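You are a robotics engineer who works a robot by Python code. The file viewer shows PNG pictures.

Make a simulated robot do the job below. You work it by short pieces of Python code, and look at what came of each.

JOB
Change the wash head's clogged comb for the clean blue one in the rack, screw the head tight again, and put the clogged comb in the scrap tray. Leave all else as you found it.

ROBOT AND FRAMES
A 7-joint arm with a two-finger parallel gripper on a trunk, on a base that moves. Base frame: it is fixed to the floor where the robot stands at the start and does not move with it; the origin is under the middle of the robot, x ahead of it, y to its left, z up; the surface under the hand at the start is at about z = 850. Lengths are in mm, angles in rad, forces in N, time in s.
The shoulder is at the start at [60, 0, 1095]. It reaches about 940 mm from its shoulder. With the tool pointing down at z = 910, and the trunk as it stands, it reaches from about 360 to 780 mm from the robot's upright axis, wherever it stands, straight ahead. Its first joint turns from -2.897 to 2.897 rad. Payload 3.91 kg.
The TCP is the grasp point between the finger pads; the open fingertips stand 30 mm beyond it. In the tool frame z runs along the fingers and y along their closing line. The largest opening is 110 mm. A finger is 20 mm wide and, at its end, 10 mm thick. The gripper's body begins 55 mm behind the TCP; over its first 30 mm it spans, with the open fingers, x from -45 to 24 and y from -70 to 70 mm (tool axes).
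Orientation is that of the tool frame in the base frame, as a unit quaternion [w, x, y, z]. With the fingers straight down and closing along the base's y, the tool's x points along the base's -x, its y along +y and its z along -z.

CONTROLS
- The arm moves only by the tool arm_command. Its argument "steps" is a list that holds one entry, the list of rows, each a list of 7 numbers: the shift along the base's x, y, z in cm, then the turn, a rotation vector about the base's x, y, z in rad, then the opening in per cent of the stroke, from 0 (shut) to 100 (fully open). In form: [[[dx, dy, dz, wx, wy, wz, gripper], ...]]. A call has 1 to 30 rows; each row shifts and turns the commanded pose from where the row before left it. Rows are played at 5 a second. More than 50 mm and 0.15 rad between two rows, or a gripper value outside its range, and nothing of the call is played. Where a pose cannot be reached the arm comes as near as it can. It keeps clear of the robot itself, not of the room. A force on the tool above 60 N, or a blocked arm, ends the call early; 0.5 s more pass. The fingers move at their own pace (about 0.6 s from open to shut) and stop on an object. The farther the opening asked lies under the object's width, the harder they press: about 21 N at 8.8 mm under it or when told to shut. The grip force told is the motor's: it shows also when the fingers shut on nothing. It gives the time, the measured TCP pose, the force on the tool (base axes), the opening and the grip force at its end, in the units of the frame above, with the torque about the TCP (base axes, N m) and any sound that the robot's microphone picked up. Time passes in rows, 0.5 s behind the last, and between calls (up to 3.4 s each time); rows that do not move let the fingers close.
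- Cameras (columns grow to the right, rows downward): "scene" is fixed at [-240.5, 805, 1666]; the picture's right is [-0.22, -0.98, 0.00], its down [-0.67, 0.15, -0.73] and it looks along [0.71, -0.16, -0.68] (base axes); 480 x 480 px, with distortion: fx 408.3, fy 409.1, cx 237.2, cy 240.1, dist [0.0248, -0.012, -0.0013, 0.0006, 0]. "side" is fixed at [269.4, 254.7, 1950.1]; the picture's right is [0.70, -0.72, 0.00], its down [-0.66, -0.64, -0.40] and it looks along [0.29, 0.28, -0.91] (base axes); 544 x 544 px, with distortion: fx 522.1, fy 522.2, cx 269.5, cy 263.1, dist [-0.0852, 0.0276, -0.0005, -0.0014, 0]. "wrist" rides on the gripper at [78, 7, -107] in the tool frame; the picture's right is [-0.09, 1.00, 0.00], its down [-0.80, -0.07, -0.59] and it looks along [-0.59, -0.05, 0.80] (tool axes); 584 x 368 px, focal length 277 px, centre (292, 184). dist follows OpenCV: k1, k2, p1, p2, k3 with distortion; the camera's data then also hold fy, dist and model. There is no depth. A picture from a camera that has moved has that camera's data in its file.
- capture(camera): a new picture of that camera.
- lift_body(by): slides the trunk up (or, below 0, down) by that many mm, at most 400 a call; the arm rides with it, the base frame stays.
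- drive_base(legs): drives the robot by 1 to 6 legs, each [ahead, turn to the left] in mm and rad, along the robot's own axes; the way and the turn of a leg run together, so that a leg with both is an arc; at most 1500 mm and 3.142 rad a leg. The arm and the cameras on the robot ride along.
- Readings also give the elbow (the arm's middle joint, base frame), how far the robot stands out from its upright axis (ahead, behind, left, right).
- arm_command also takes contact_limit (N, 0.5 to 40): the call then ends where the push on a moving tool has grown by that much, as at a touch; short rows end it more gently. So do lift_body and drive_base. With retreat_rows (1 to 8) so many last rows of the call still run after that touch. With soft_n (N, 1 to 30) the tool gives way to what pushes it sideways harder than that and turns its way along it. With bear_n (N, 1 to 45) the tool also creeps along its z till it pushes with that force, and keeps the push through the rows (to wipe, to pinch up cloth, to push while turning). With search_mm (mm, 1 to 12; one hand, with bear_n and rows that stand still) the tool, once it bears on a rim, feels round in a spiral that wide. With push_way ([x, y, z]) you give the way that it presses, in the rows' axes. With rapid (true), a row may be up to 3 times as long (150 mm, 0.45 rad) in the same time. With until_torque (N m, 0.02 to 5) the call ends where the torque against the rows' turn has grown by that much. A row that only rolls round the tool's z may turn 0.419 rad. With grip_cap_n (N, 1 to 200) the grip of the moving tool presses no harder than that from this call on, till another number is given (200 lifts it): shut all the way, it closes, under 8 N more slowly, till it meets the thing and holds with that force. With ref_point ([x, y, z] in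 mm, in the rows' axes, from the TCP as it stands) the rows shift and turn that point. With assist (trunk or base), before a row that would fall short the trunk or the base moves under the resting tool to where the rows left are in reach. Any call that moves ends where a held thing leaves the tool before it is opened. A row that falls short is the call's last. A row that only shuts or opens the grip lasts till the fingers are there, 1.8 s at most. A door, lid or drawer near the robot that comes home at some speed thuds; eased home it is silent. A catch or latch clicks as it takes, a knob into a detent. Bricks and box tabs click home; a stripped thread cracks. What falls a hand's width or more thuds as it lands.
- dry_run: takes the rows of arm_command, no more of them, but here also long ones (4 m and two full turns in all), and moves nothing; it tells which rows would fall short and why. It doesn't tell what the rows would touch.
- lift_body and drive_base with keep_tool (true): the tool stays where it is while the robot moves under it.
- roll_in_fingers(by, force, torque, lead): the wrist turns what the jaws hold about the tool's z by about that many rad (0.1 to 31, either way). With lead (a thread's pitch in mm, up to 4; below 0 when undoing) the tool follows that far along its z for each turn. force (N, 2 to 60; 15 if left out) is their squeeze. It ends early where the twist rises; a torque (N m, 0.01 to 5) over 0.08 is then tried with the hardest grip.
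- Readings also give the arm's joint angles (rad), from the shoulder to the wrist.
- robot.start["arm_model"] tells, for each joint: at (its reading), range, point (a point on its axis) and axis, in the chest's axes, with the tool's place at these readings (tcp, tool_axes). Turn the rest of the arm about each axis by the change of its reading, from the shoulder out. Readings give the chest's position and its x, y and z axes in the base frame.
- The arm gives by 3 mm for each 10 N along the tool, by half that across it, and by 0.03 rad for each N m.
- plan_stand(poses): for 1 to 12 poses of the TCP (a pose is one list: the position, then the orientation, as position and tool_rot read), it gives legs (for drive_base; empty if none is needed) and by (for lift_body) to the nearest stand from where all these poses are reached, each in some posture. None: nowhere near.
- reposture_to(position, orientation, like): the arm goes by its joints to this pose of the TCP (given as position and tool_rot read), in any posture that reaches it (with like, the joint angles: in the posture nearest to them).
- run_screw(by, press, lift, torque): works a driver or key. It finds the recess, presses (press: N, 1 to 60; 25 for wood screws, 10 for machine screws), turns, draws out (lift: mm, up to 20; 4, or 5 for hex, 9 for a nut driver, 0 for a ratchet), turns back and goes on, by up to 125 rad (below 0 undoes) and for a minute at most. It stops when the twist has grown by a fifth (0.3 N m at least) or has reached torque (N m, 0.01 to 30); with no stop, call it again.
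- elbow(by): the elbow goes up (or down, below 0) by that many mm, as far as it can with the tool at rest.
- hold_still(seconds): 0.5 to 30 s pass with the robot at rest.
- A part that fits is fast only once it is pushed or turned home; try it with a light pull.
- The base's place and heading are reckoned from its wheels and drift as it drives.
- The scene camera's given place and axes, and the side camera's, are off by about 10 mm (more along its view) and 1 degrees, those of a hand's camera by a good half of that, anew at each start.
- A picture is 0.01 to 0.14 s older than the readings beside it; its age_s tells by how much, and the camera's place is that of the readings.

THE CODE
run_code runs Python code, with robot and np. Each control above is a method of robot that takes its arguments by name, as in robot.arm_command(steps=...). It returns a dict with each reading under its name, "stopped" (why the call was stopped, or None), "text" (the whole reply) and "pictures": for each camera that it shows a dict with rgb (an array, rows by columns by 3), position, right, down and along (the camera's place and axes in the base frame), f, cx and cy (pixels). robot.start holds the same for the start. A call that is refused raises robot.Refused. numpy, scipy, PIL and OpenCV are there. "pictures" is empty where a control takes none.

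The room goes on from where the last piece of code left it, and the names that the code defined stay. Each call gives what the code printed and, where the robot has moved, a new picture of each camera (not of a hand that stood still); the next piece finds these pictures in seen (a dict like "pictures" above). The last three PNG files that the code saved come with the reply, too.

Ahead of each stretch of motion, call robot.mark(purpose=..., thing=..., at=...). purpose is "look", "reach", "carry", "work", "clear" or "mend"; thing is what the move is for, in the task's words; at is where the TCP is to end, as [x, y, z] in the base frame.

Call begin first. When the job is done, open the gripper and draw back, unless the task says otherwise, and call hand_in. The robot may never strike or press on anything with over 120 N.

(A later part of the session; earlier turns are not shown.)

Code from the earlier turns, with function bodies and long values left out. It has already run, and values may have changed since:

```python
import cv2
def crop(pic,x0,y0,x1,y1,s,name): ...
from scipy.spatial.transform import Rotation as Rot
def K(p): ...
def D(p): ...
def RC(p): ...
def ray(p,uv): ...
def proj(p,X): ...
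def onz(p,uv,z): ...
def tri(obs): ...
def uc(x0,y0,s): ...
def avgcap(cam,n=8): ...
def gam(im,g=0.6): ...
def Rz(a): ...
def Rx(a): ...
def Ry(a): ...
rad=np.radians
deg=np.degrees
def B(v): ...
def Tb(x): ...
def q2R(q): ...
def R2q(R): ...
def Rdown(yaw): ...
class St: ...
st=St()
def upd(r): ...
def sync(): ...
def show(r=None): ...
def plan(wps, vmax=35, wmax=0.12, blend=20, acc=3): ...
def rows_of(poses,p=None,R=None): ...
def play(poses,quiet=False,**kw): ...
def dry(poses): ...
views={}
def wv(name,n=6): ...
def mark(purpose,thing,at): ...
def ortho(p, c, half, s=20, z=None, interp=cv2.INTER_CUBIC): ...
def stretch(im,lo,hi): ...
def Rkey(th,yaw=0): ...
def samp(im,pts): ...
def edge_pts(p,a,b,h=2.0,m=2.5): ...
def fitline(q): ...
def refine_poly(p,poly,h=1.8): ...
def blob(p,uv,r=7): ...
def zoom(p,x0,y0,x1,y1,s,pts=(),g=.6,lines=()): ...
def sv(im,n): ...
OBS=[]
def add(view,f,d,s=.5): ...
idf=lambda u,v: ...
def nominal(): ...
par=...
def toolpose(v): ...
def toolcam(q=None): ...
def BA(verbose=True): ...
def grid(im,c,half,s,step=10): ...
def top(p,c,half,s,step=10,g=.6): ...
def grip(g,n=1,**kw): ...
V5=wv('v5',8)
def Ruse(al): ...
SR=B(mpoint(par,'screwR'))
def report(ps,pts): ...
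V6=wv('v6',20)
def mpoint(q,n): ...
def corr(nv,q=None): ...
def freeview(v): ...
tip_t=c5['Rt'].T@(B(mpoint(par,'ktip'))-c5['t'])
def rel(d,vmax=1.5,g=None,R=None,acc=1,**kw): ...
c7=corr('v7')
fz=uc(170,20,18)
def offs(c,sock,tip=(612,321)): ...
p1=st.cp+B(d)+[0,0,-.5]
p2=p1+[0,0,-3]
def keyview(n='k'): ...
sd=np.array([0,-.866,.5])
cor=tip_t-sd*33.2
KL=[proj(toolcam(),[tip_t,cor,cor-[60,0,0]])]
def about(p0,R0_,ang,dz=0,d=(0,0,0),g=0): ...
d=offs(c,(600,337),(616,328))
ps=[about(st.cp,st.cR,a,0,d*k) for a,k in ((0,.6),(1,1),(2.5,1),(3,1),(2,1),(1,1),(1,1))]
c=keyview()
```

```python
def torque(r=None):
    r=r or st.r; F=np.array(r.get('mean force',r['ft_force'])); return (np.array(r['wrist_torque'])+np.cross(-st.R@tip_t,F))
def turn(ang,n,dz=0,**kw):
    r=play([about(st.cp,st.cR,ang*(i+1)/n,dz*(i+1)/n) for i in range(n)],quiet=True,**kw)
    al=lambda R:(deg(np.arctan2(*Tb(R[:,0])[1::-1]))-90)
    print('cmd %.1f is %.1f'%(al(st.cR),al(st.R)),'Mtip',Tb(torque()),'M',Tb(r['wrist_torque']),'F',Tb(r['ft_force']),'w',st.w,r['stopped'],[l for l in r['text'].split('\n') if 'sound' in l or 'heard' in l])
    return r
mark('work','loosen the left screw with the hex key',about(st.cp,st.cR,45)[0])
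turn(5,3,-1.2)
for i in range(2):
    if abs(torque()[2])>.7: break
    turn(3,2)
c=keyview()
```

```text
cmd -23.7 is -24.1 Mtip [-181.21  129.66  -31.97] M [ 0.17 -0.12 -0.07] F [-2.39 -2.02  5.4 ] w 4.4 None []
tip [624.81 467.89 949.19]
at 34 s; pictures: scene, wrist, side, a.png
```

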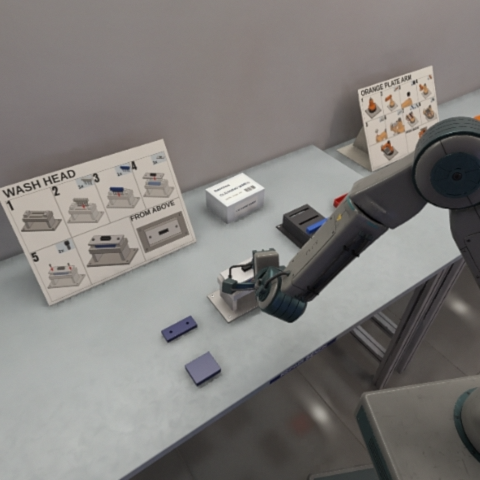

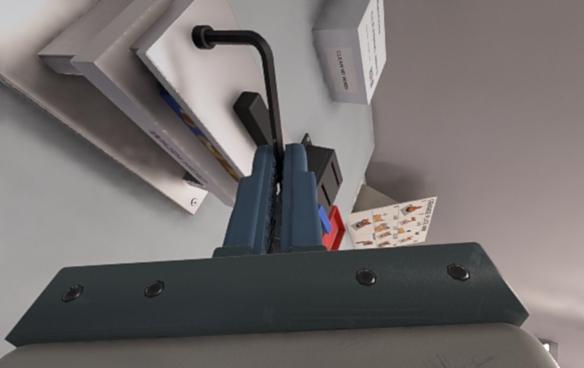

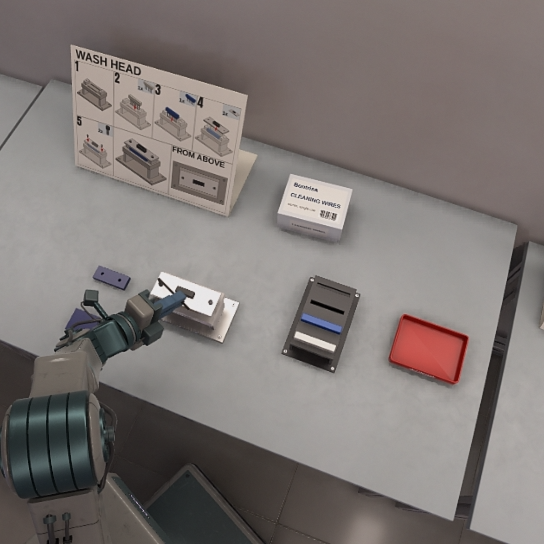

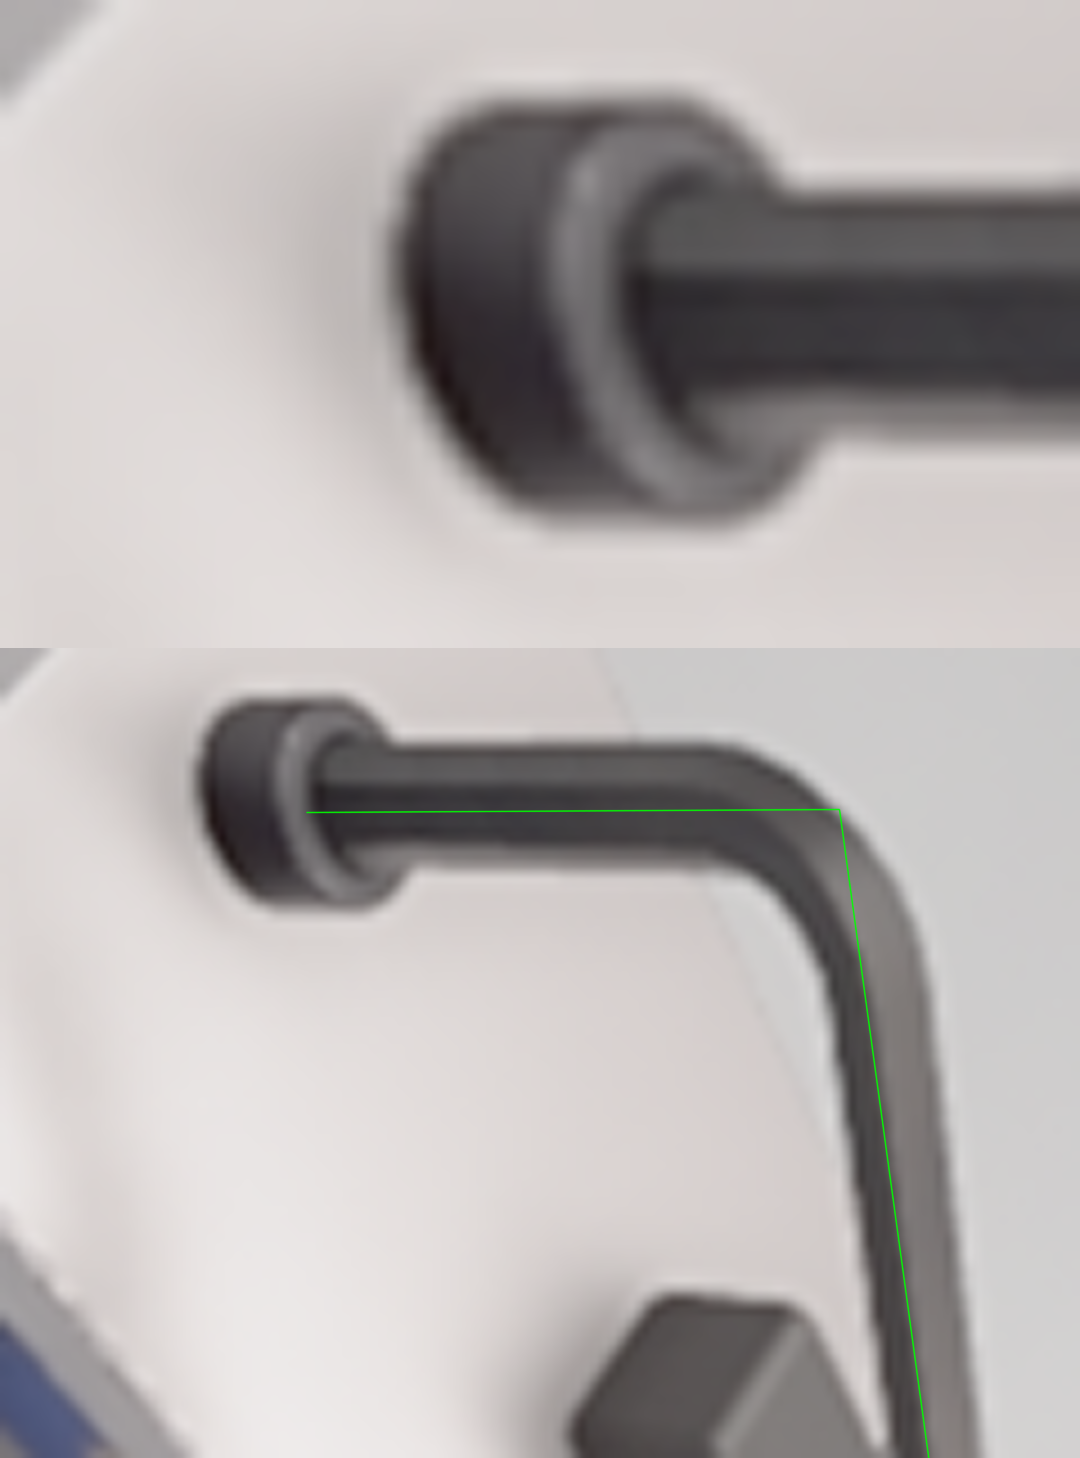

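```python
def torque(r=None):
    r=r or st.r; F=np.array(r.get('mean force',r['ft_force'])); return (np.array(r['wrist_torque'])+np.cross(-st.R@tip_t/1000,F))
turn(4,2,+.5)
for i in range(3):
    if abs(torque()[2])>.7: break
    turn(4,2)
c=keyview()
```

```text
cmd -19.7 is -20.0 Mtip [-0.08  0.02 -0.  ] M [ 0.11 -0.1   0.02] F [-1.7  -1.66  4.9 ] w 4.4 None []
cmd -15.7 is -16.1 Mtip [ 0.04 -0.06 -0.08] M [ 0.16 -0.14 -0.09] F [-0.36 -0.83  2.7 ] w 4.4 None []
cmd -11.7 is -11.8 Mtip [-0.09  0.01 -0.04] M [ 0.06 -0.06 -0.02] F [-1.82 -2.7   4.6 ] w 4.4 None []
cmd -7.7 is -8.2 Mtip [0.01 0.   0.03] M [ 0.08 -0.09 -0.05] F [ 0.34 -2.    2.7 ] w 4.4 None []
tip [626.29 469.29 948.22]
at 37 s; pictures: scene, wrist, side, a.png
```

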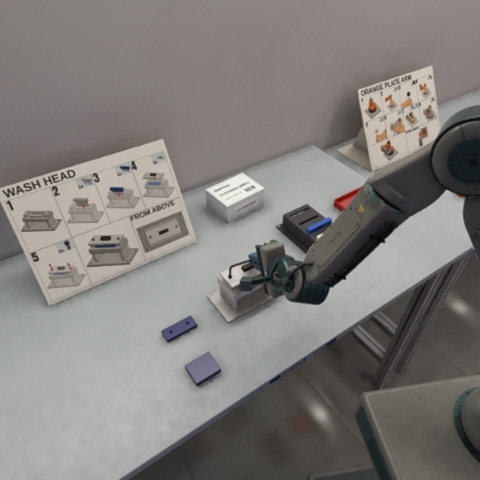

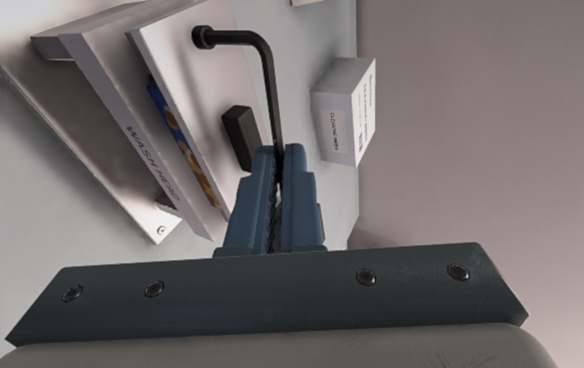

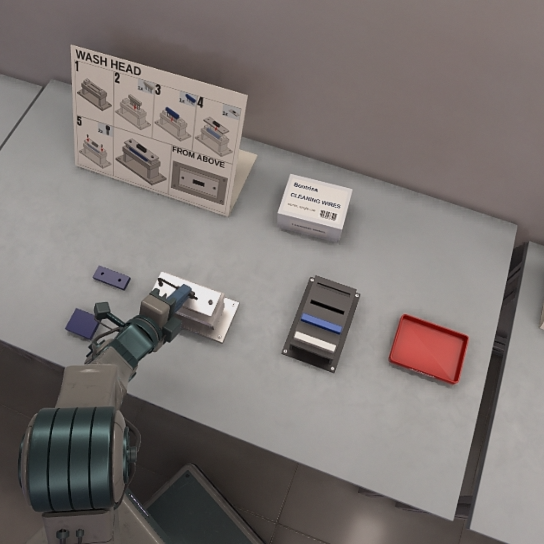

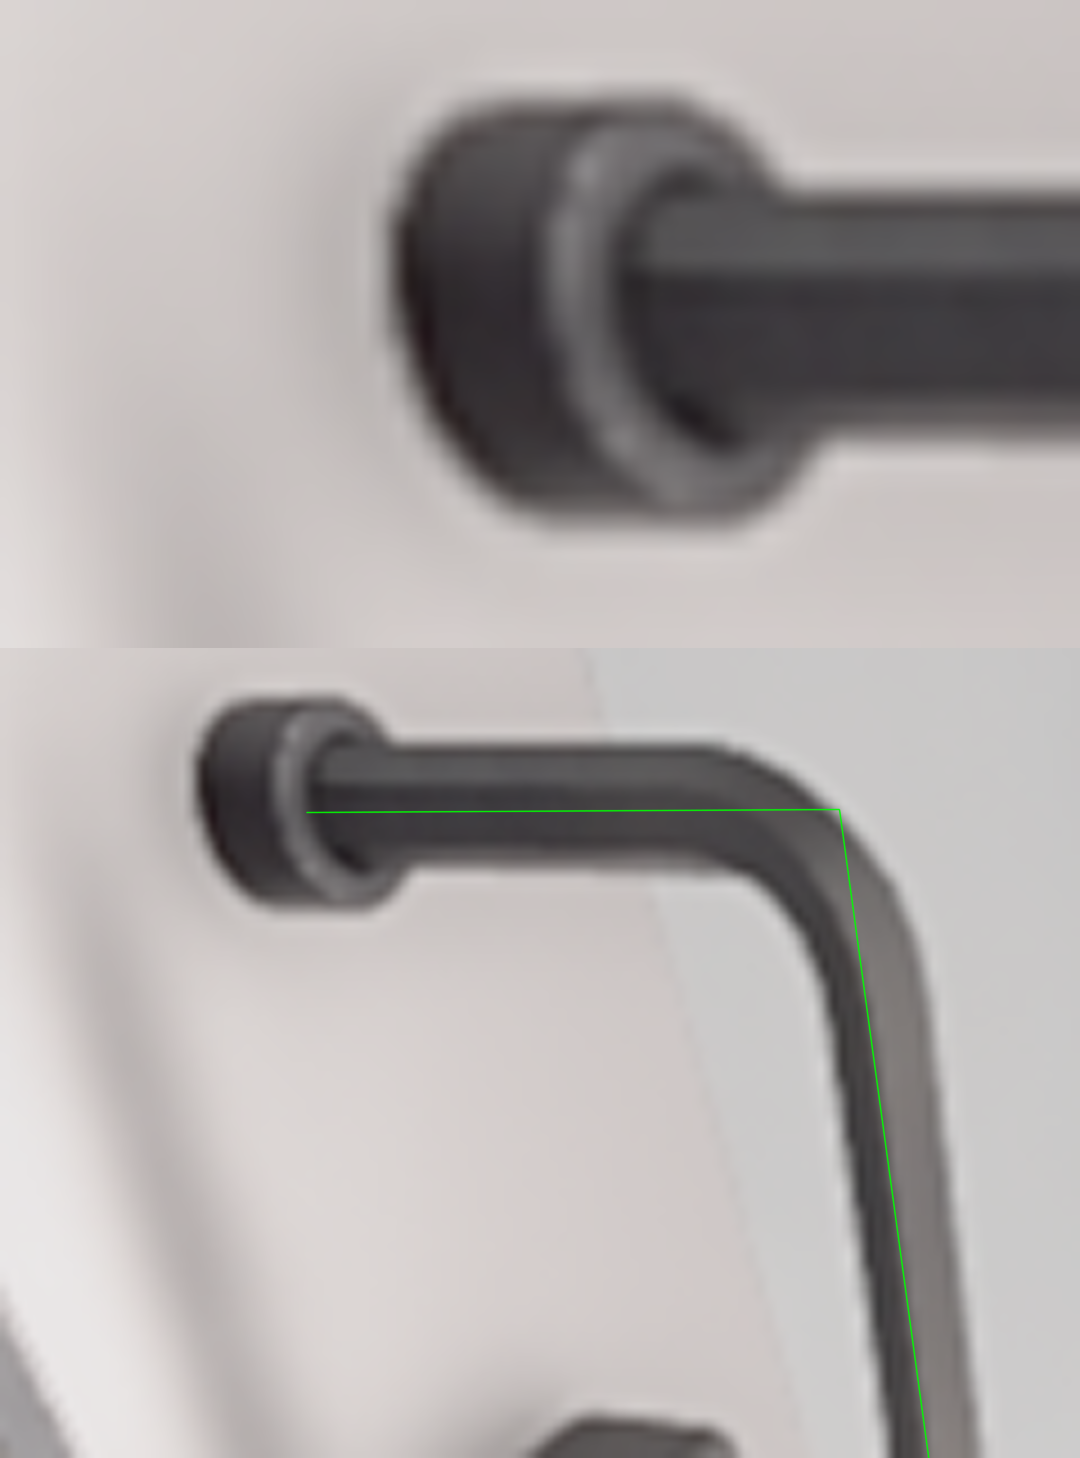

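```python
r=turn(30,12,+.2,until_torque=.2); print(r['text'])
c=keyview()
```

```text
cmd 22.3 is 22.1 Mtip [0.   0.05 0.  ] M [ 0.17  0.   -0.09] F [ 1.56 -1.43  3.4 ] w 4.4 None []
time_s: 39.7
position: [420.2, 621.5, 990.4]
tool_rot: [0.185, 0.331, 0.8, 0.465]
ft_force: [2.0, -0.7, 3.4]
wrist_torque: [0.15, 0.07, -0.09]
gripper_width: 4.4
grasp_force: 20.7
joint angles: [0.176, 0.85, 0.981, 2.164, -2.869, 0.63, -2.473]
elbow: [250.1, 238.4, 1333.1]
joints allow a turn about the tool's z of: [6.283, -0.524]
trunk travel left (down, up): [-541.0, 69.0]
robot x, y, heading: [-111.1, 271.6, -0.032]
stands out: [545.0, 259.0, 396.0, 258.0]
chest position: [-106.8, 272.5, 1097.0]
chest axes: [[0.9995, -0.0328, 0.0], [0.0328, 0.9995, 0.0], [0.0, 0.0, 1.0]]
tip [625.61 470.7  948.18]
at 40 s; pictures: scene, wrist, side, a.png
```

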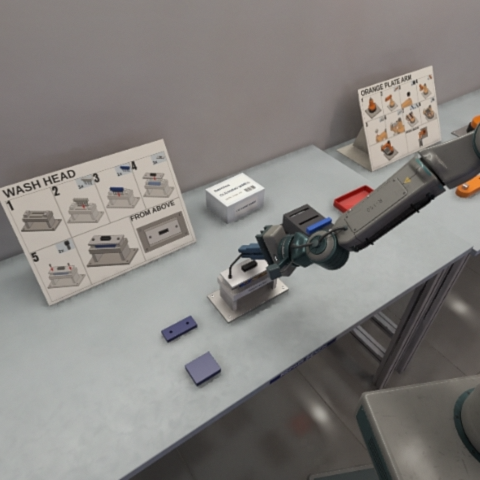

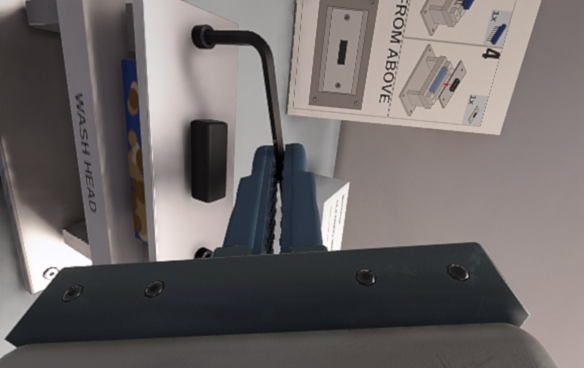

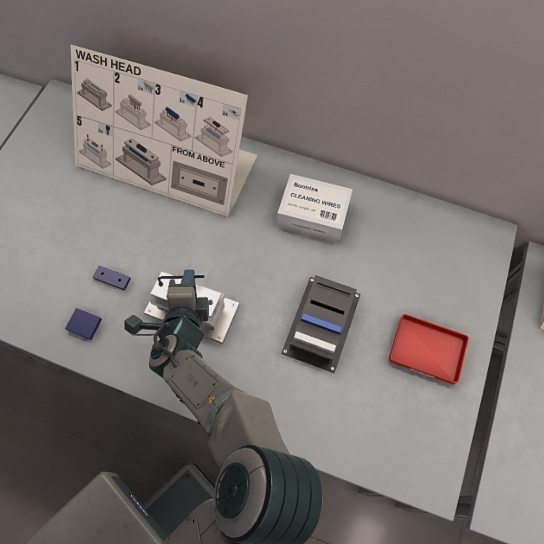

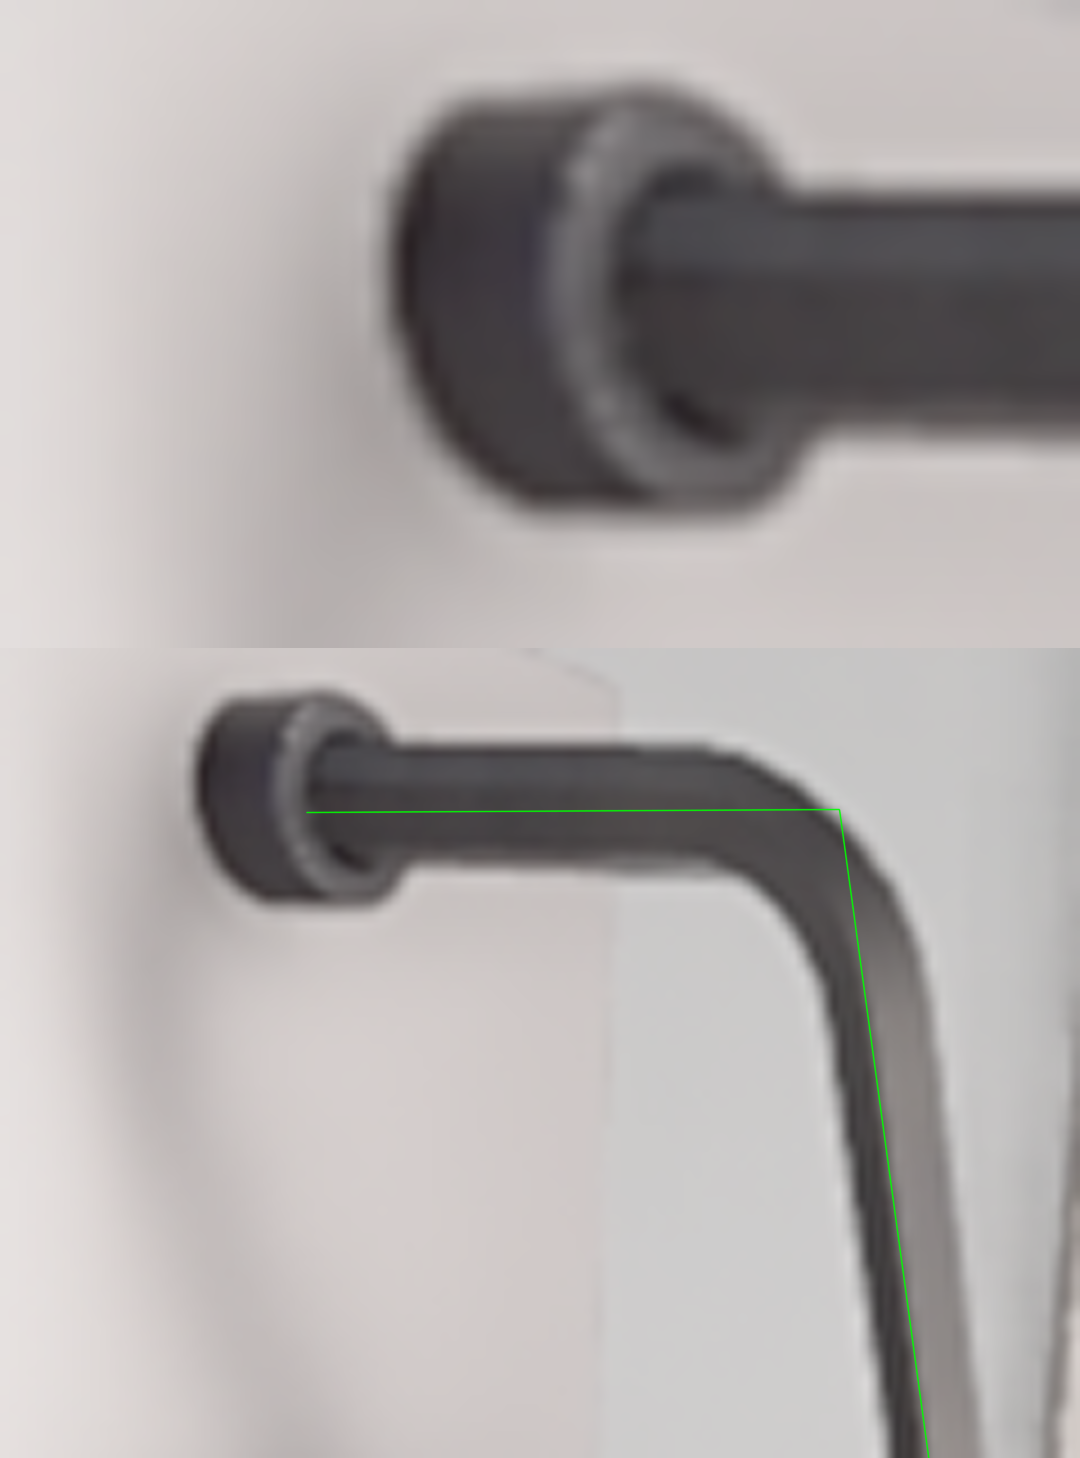

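```python
views['k1']=views['k']
sv(np.rot90(zoom(views['k1'],280,0,550,140,5,g=.9),1).copy(),'c.png')
mark('carry','hex key to the right screw',SR+[0,0,5]-Ruse(-30)@tip_t)
rel([0,0,20],vmax=8,acc=3)
V8=wv('v8',20); c8=corr('v8')
sv(np.vstack([zoom(V8,145,20,205,56,18,g=.5),zoom(V6,170,20,230,56,18,g=.5)]),'a.png')
s=mpoint(par,'screwL')
sv(np.hstack([stretch(ortho(cc,s,8,35,interp=cv2.INTER_LANCZOS4),0,80) for cc in (c8,corr('v6'))]),'b.png')
```

```text
t 41.1 vuz [ 632.54  405.9  1009.9 ] ypr [-67.79   0.41  59.83] F [-0.07  0.35 -0.6 ] M [-0.02 -0.    0.04] w 4.4 gf 21.0 stop None
   | joints allow a turn about the tool's z of: [6.283, -0.524]
   err [ 1.7   2.56 -2.1 ] [-0.09  0.24 -0.1 ] q [0.18, 0.791, 0.991, 2.161, -2.831, 0.585, -2.47]
at 41 s; pictures: scene, wrist, side, c.png, a.png, b.png
```

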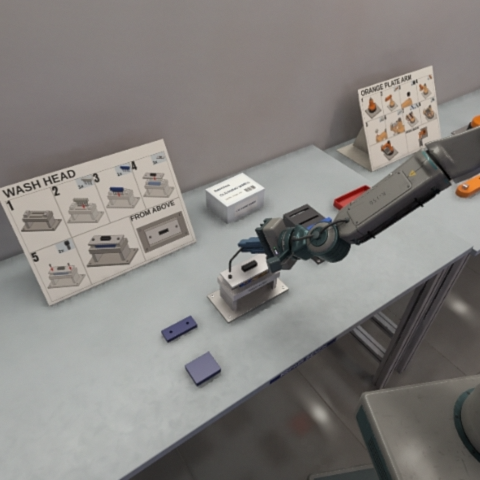

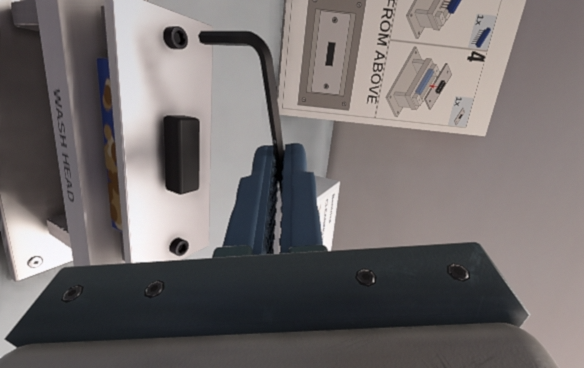

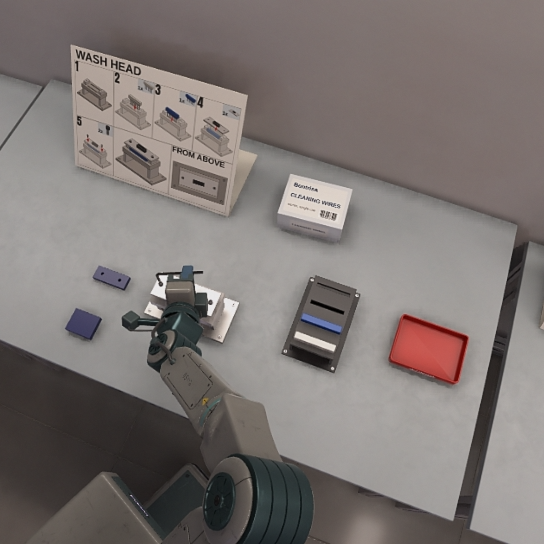

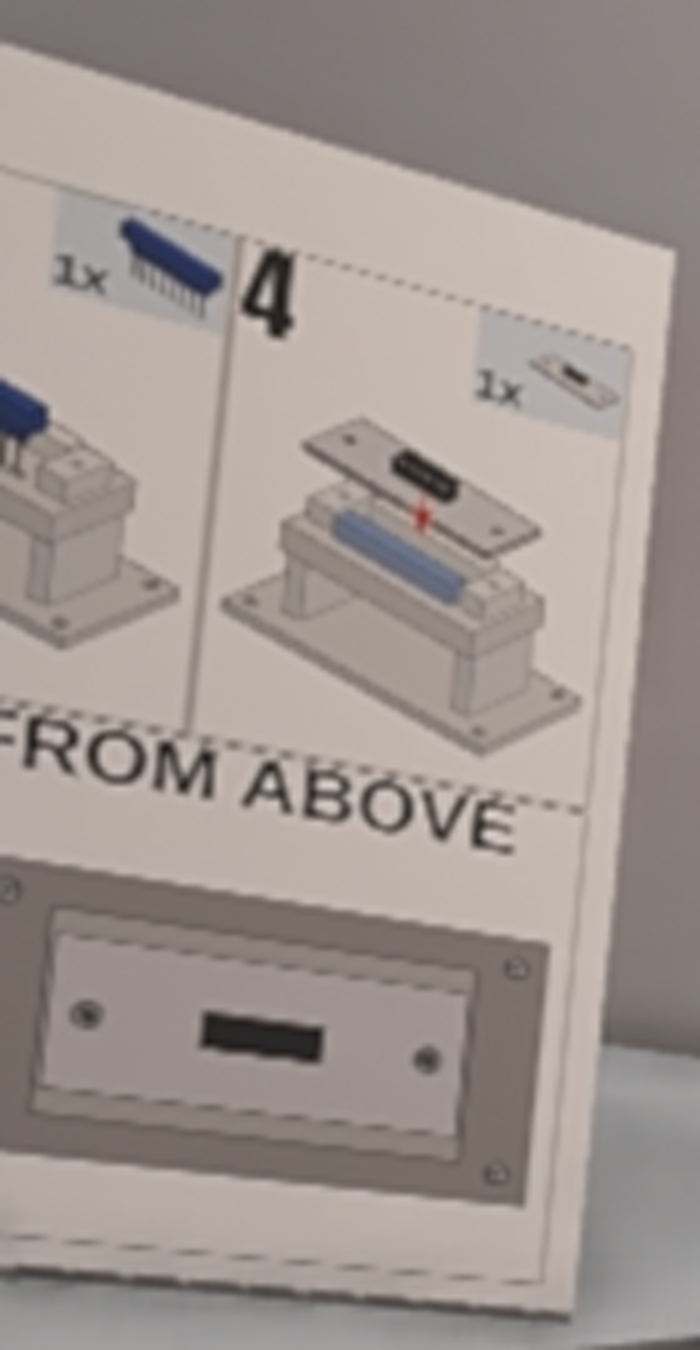

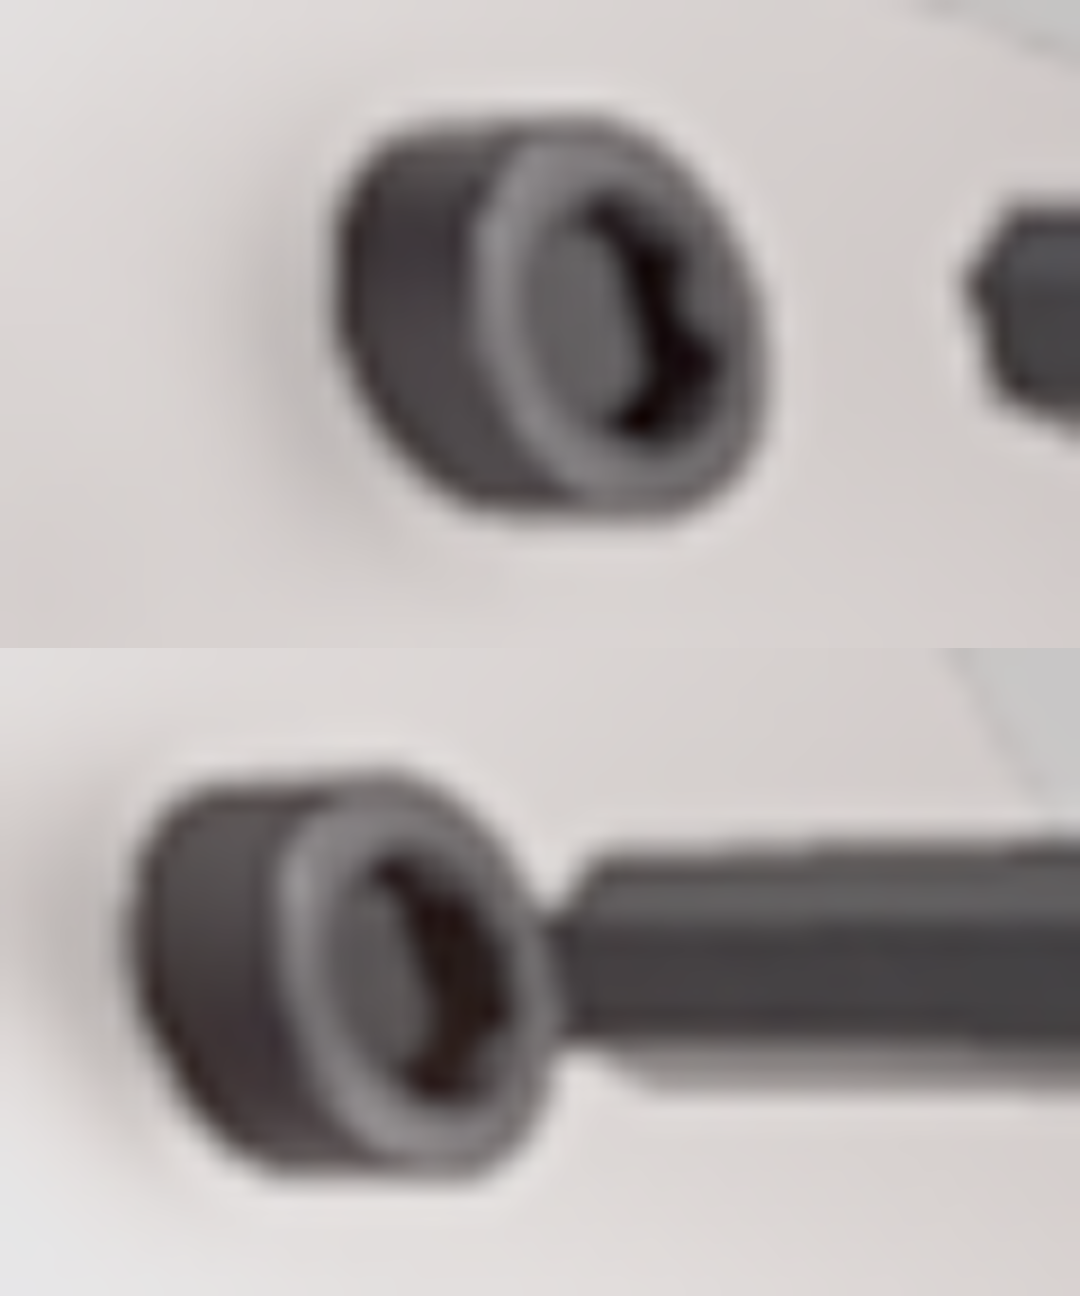

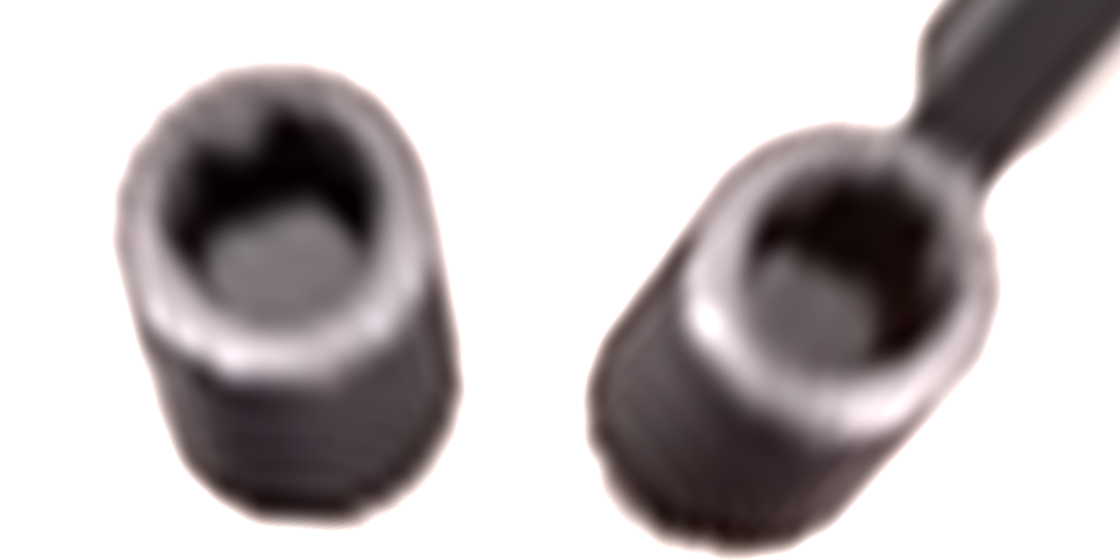

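```python
def patches(name,names,h=8,s=16,g=.6,fn='a.png',ncol=4):
    c=corr(name); ims=[]; st.patch={}
    for n in names:
        uv=proj(c,B(mpoint(par,n)))[0]; x,y=int(round(uv[0])),int(round(uv[1]))
        x0=int(np.clip(x-h,0,584-2*h-1)); y0=int(np.clip(y-h,0,368-2*h-1))
        im=zoom(c,x0,y0,x0+2*h+1,y0+2*h+1,s,pts=[uv],g=g); cv2.putText(im,n,(3,14),0,.5,(255,255,0),1); im[:1]=0; im[:,:1]=0
        i=len(ims); W=(2*h+1)*s; st.patch[n]=(name,x0,y0,s,(i%ncol)*W,(i//ncol)*W); ims.append(im)
    while len(ims)%ncol: ims.append(np.zeros_like(ims[0]))
    sv(np.vstack([np.hstack(ims[i:i+ncol]) for i in range(0,len(ims),ncol)]),fn)
def picked(d,sg=.45):
    for n,(u,v) in d.items():
        name,x0,y0,s,ox,oy=st.patch[n]; OBS.append((name,n,np.array(uc(x0,y0,s)(u-ox,v-oy)),sg))
    freeview(name)
patches('v8',['screwL','screwR','cov_FL','cov_BL','cov_FR','bolt_FR','base_FR'],h=13,s=11)
```

```text
at 41 s; pictures: a.png
```

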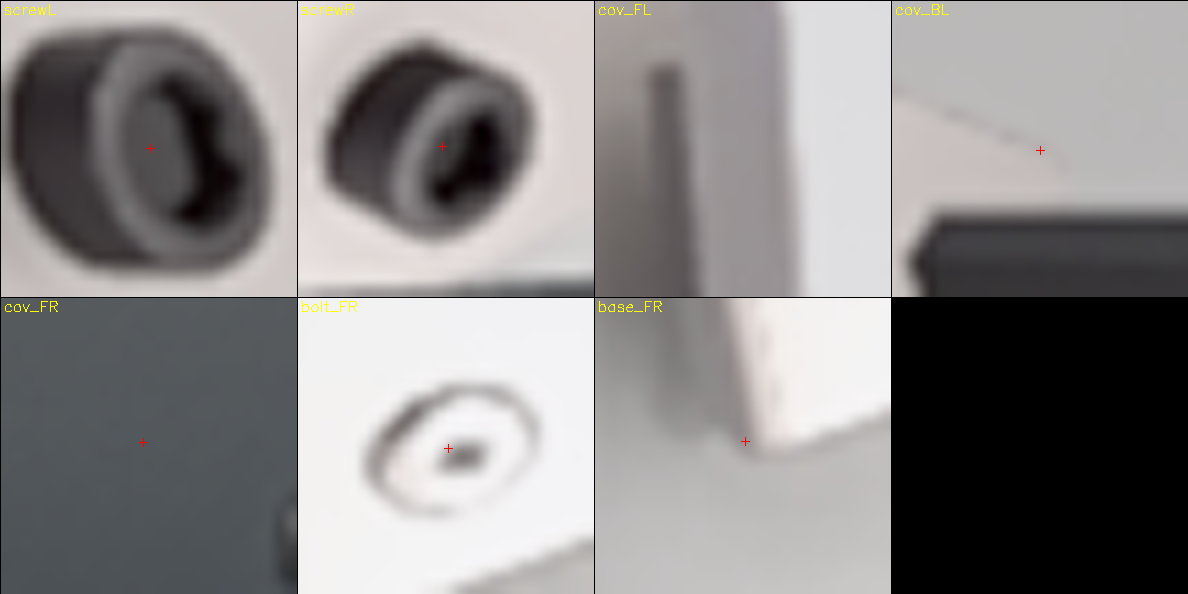

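```python
picked({'screwL':(182,151),'screwR':(465,155),'cov_BL':(1060,151),'bolt_FR':(462,456),'base_FR':(765,461)})
def brief(): print(', '.join('%s %.2f'%(k,par[k]) for k in 'z0 hv hu hz hs wv wu wa cl cw cz ss sz cam0 cam1 cam2 cam3 cam4 cam5'.split()))
BA(False); brief()
c8=corr('v8'); print(Tb(c8['t']-st.cp),deg(Tb(Rot.from_matrix(c8['Rt']@st.cR.T).as_rotvec())))
def resync(name,w=.75):
    c=corr(name); st.cp=w*c['t']+(1-w)*st.p; st.cR=Rot.from_matrix([c['Rt'],st.R,st.cR]).mean([2,1,1]).as_matrix()
resync('v8')
tip_t=tip_t+[.25,0,0]
SL=B(mpoint(par,'screwL')); SR=B(mpoint(par,'screwR'))
def tippose(X,al): R=Ruse(al); return (X-R@tip_t,R,0)
ps=plan([tippose(B([623,450,972]),13),tippose(B([623,385,972]),-22),tippose(SR+[0,0,14],-30),tippose(SR+[0,0,4],-30)],vmax=20,wmax=.1,blend=8)
mark('carry','hex key to the right screw',ps[-1][0])
play(ps)
c=keyview('v9')
patches('v9',['screwR','cov_BR','cov_FR','bolt_FR','base_FR','rack_sFL','rack_sBL'],h=13,s=11,fn='b.png')
```

```text
scene rms 0.22 []
side rms 0.28 []
v1 rms 0.30 []
v2 rms 0.30 []
v3 rms 0.28 []
v5 rms 0.18 []
v6 rms 0.29 []
v8 rms 0.19 []
fing [-0.1  -0.16 -0.13 -0.07  0.23 -0.02 -0.08  0.01  0.36 -0.09  0.48  0.29]
z0 850.68, hv 623.51, hu 613.89, hz 861.59, hs 22.04, wv 623.24, wu 413.66, wa -0.21, cl 67.90, cw 26.34, cz 946.28, ss 56.09, sz 951.75, cam0 2.29, cam1 6.68, cam2 3.97, cam3 -0.11, cam4 0.08, cam5 0.18
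[ 1.56  0.95 -2.68] [-0.17  0.18 -0.14]
t 44.0 vuz [573.13 312.7  999.  ] ypr [-120.11   -0.29   59.94] F [-0.51 -0.43 -0.6 ] M [-0.03  0.    0.01] w 4.4 gf 20.5 stop None
   | joints allow a turn about the tool's z of: [5.76, -0.873]
   err [-1.76  0.38 -0.93] [-0.22  0.2  -0.11] q [-0.052, 0.712, 0.895, 2.257, -2.079, 1.281, -2.241]
tip [621.18 356.65 956.26]
at 44 s; pictures: scene, wrist, side, a.png, b.png
```

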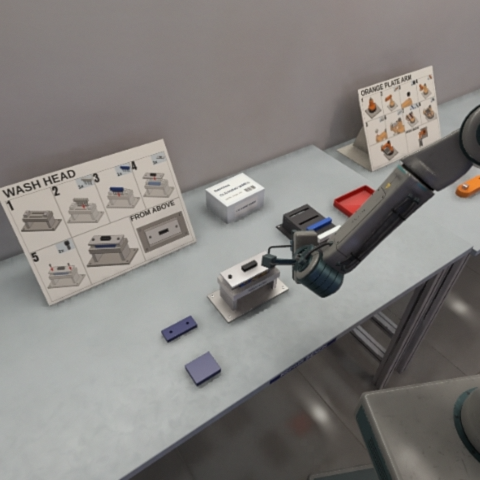

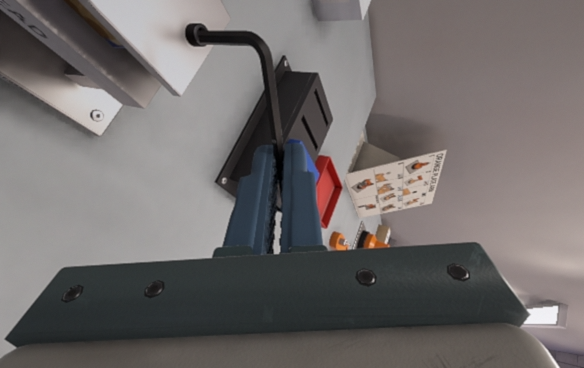

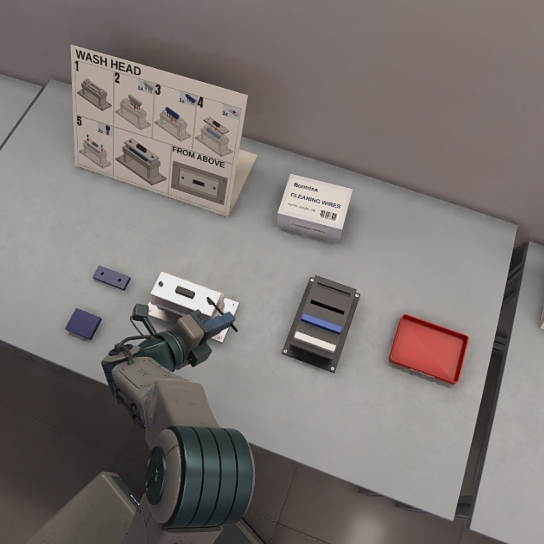

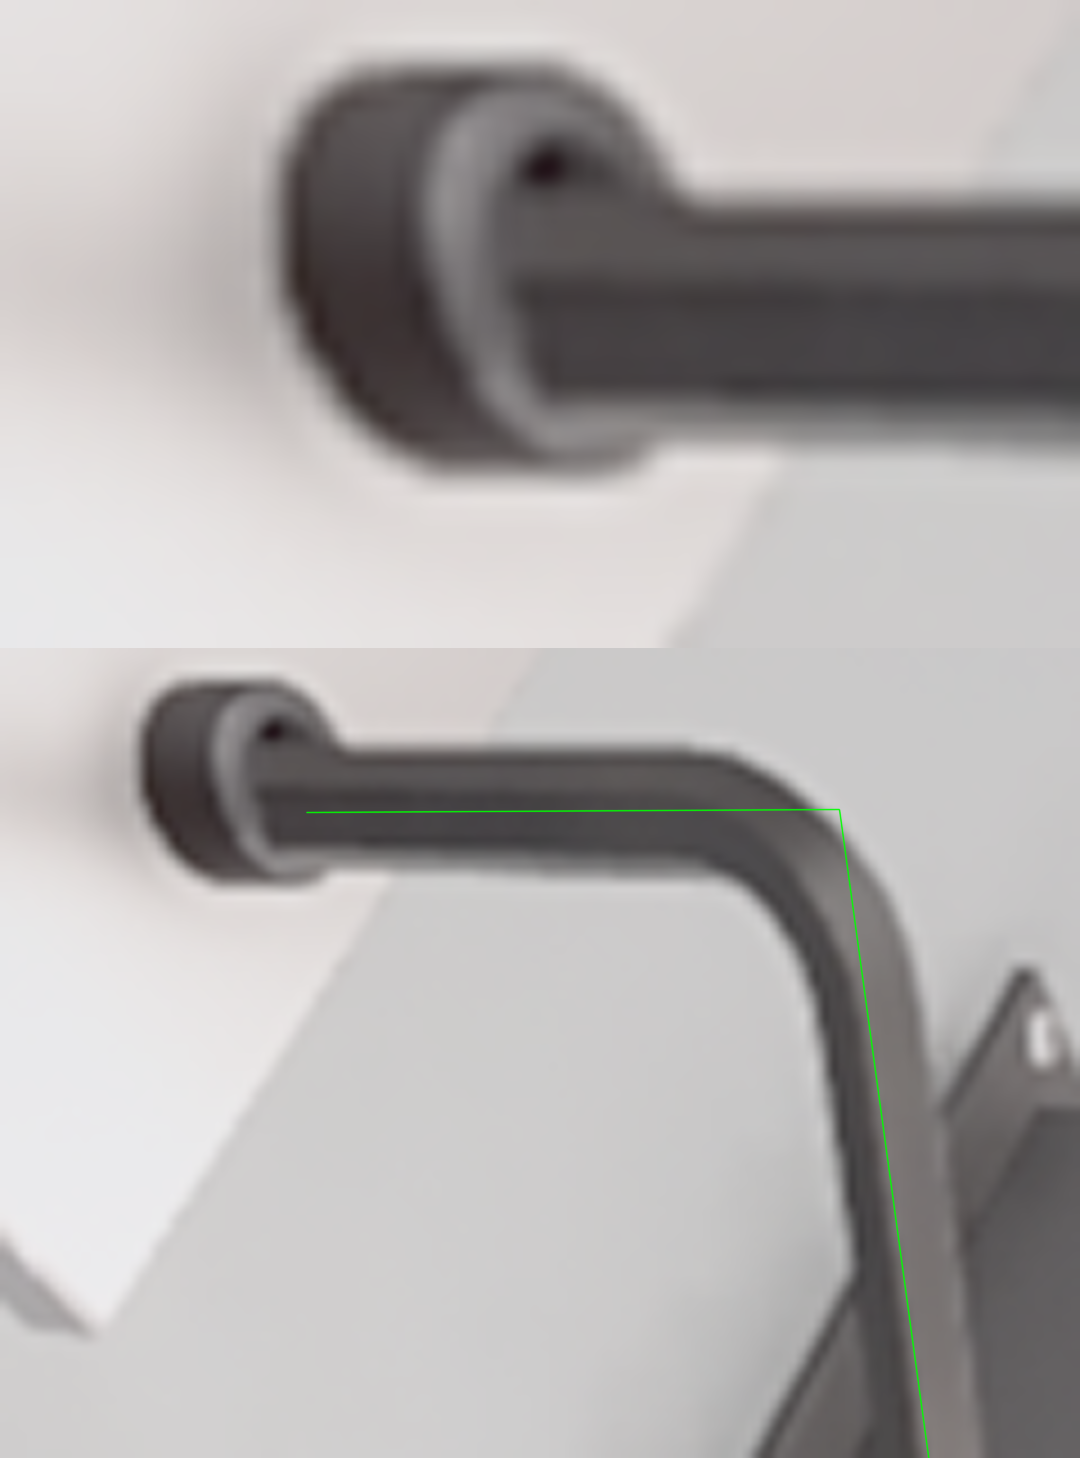

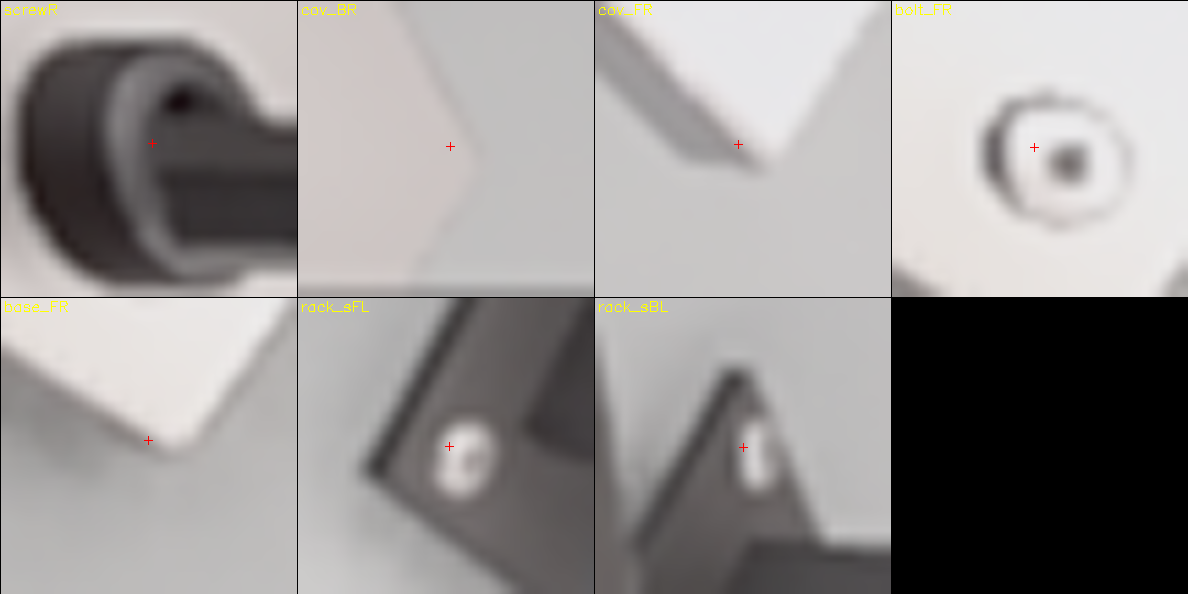

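```python
picked({'screwR':(188,163),'cov_BR':(483,161),'cov_FR':(772,172),'bolt_FR':(1068,163),'base_FR':(181,456),'rack_sFL':(474,460),'rack_sBL':(767,456)})
BA(False); brief()
sv(np.vstack([zoom(v,190,22,280,54,13,g=.5,pts=proj(toolcam(),[tip_t])) for v in (V5,V6,V8,views['v9'])]),'a.png')
def tipfrom(uv):
    o,d=ray(toolcam(),uv); return o+d*(tip_y-o[1])/d[1]
c5=corr('v5'); t5=c5['Rt'].T@(B(mpoint(par,'ktip'))-c5['t']); tip_y=t5[1]
print(t5,tipfrom(fz(612,330)),tipfrom(fz(588,325)))
```

```text
scene rms 0.22 []
side rms 0.28 []
v1 rms 0.31 []
v2 rms 0.32 [('cov_FL', [0.2, -1.1])]
v3 rms 0.28 []
v5 rms 0.17 []
v6 rms 0.32 []
v8 rms 0.20 []
v9 rms 0.17 []
fing [-0.   -0.19 -0.15 -0.05  0.22 -0.02 -0.05  0.    0.34 -0.1   0.52  0.29]
z0 850.96, hv 623.35, hu 613.72, hz 861.89, hs 22.03, wv 623.07, wu 413.53, wa -0.19, cl 67.99, cw 26.45, cz 946.69, ss 56.14, sz 952.19, cam0 2.47, cam1 6.83, cam2 3.67, cam3 -0.06, cam4 0.08, cam5 0.20
[ 63.21 -28.74  38.04] [ 63.2  -28.74  37.92] [ 63.6  -28.74  36.02]
at 44 s; pictures: a.png
```

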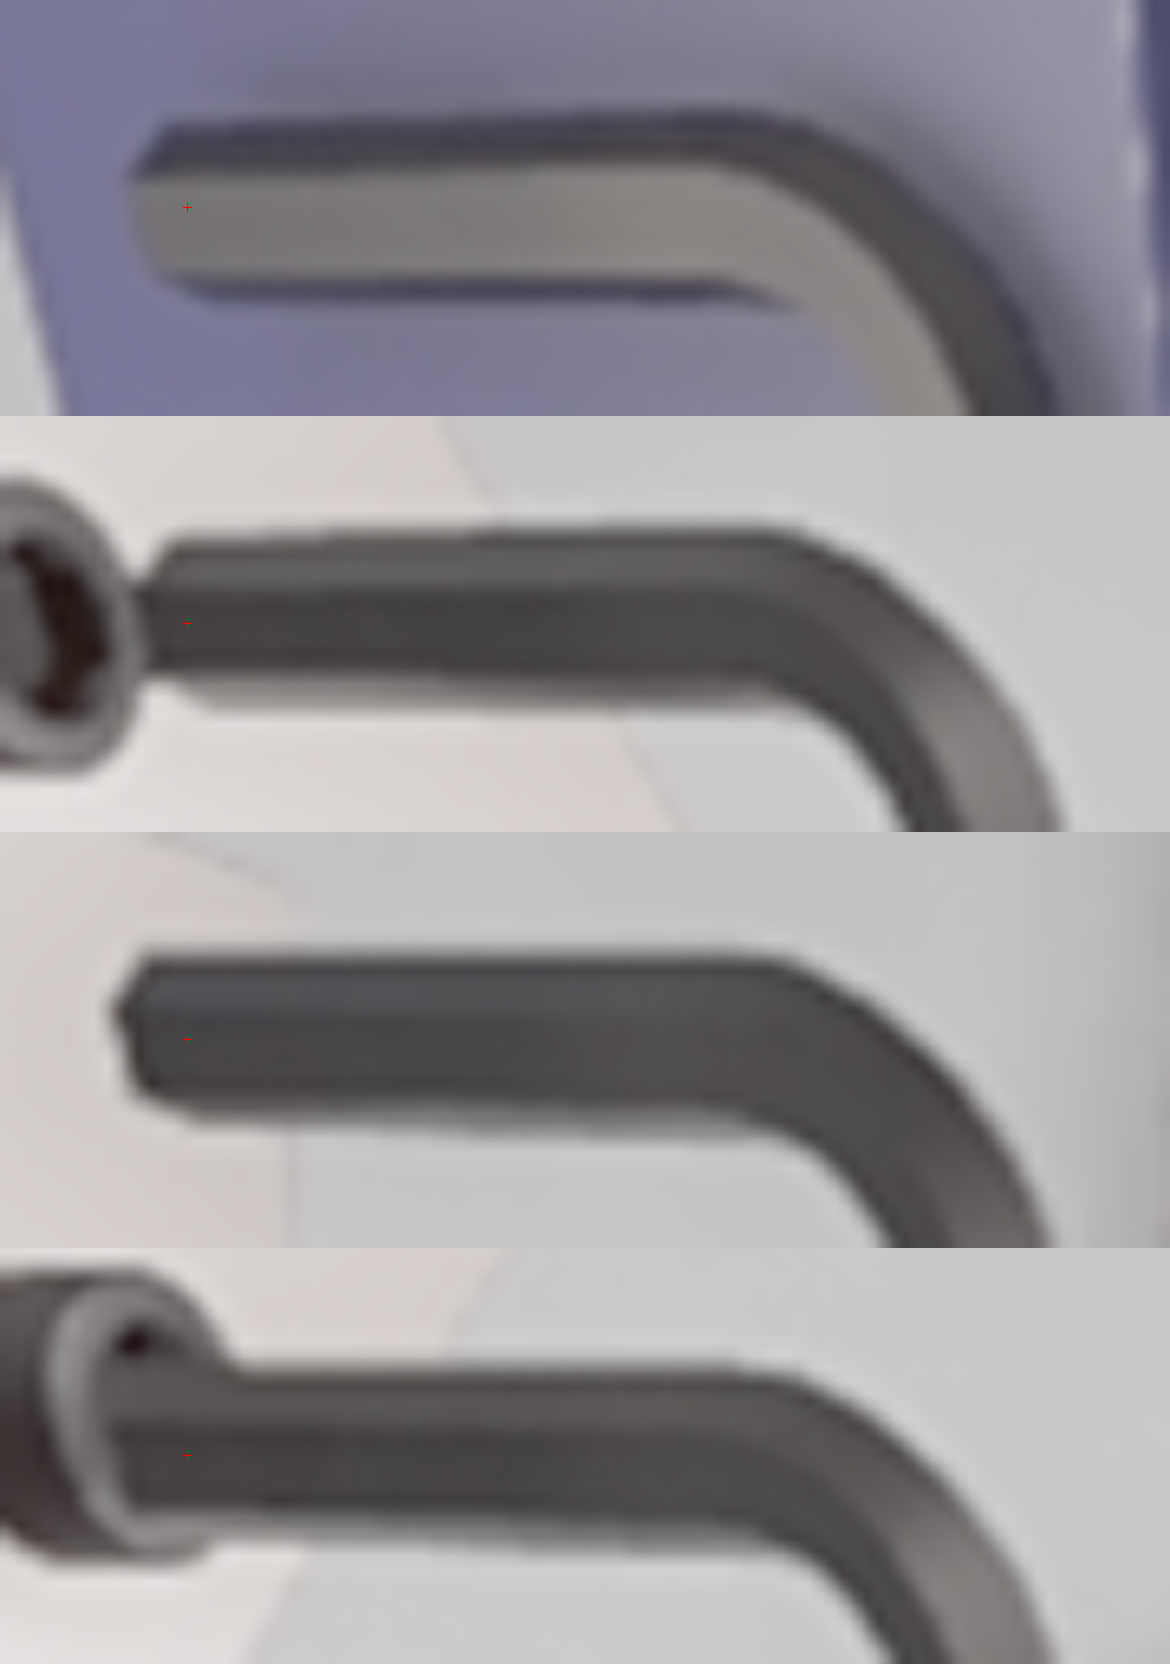

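```python
tip_y=-28.9; tip_t=tipfrom(fz(586,328)); print(tip_t)
c=corr('v9'); tp=Tb(c['t']+c['Rt']@tip_t); s=mpoint(par,'screwR'); print(tp,s); resync('v9',1)
d=s-tp
p1=st.cp+B([d[0],d[1],d[2]+1.2]); p2=p1+[0,0,-5.5]
mark('work','hex key into the right screw',p2)
play(plan([(p1,st.cR,0),(p2,st.cR,0)],vmax=1.1,blend=.3,acc=2),contact_limit=3.5)
c=keyview()
```

```text
[ 63.5  -28.9   36.34]
[619.58 358.45 956.25] [622.88 357.4  952.19]
t 46.5 vuz [576.83 310.67 992.6 ] ypr [-119.95   -0.01   59.92] F [0.63 0.71 0.1 ] M [ 0.05 -0.02 -0.02] w 4.4 gf 21.0 stop None
   | joints allow a turn about the tool's z of: [5.76, -0.873]
   err [ 0.33 -0.4   1.23] [ 0.16 -0.09  0.11] q [-0.058, 0.73, 0.88, 2.25, -2.1, 1.281, -2.231]
tip [622.96 356.45 950.48]
at 46 s; pictures: scene, wrist, side, a.png
```

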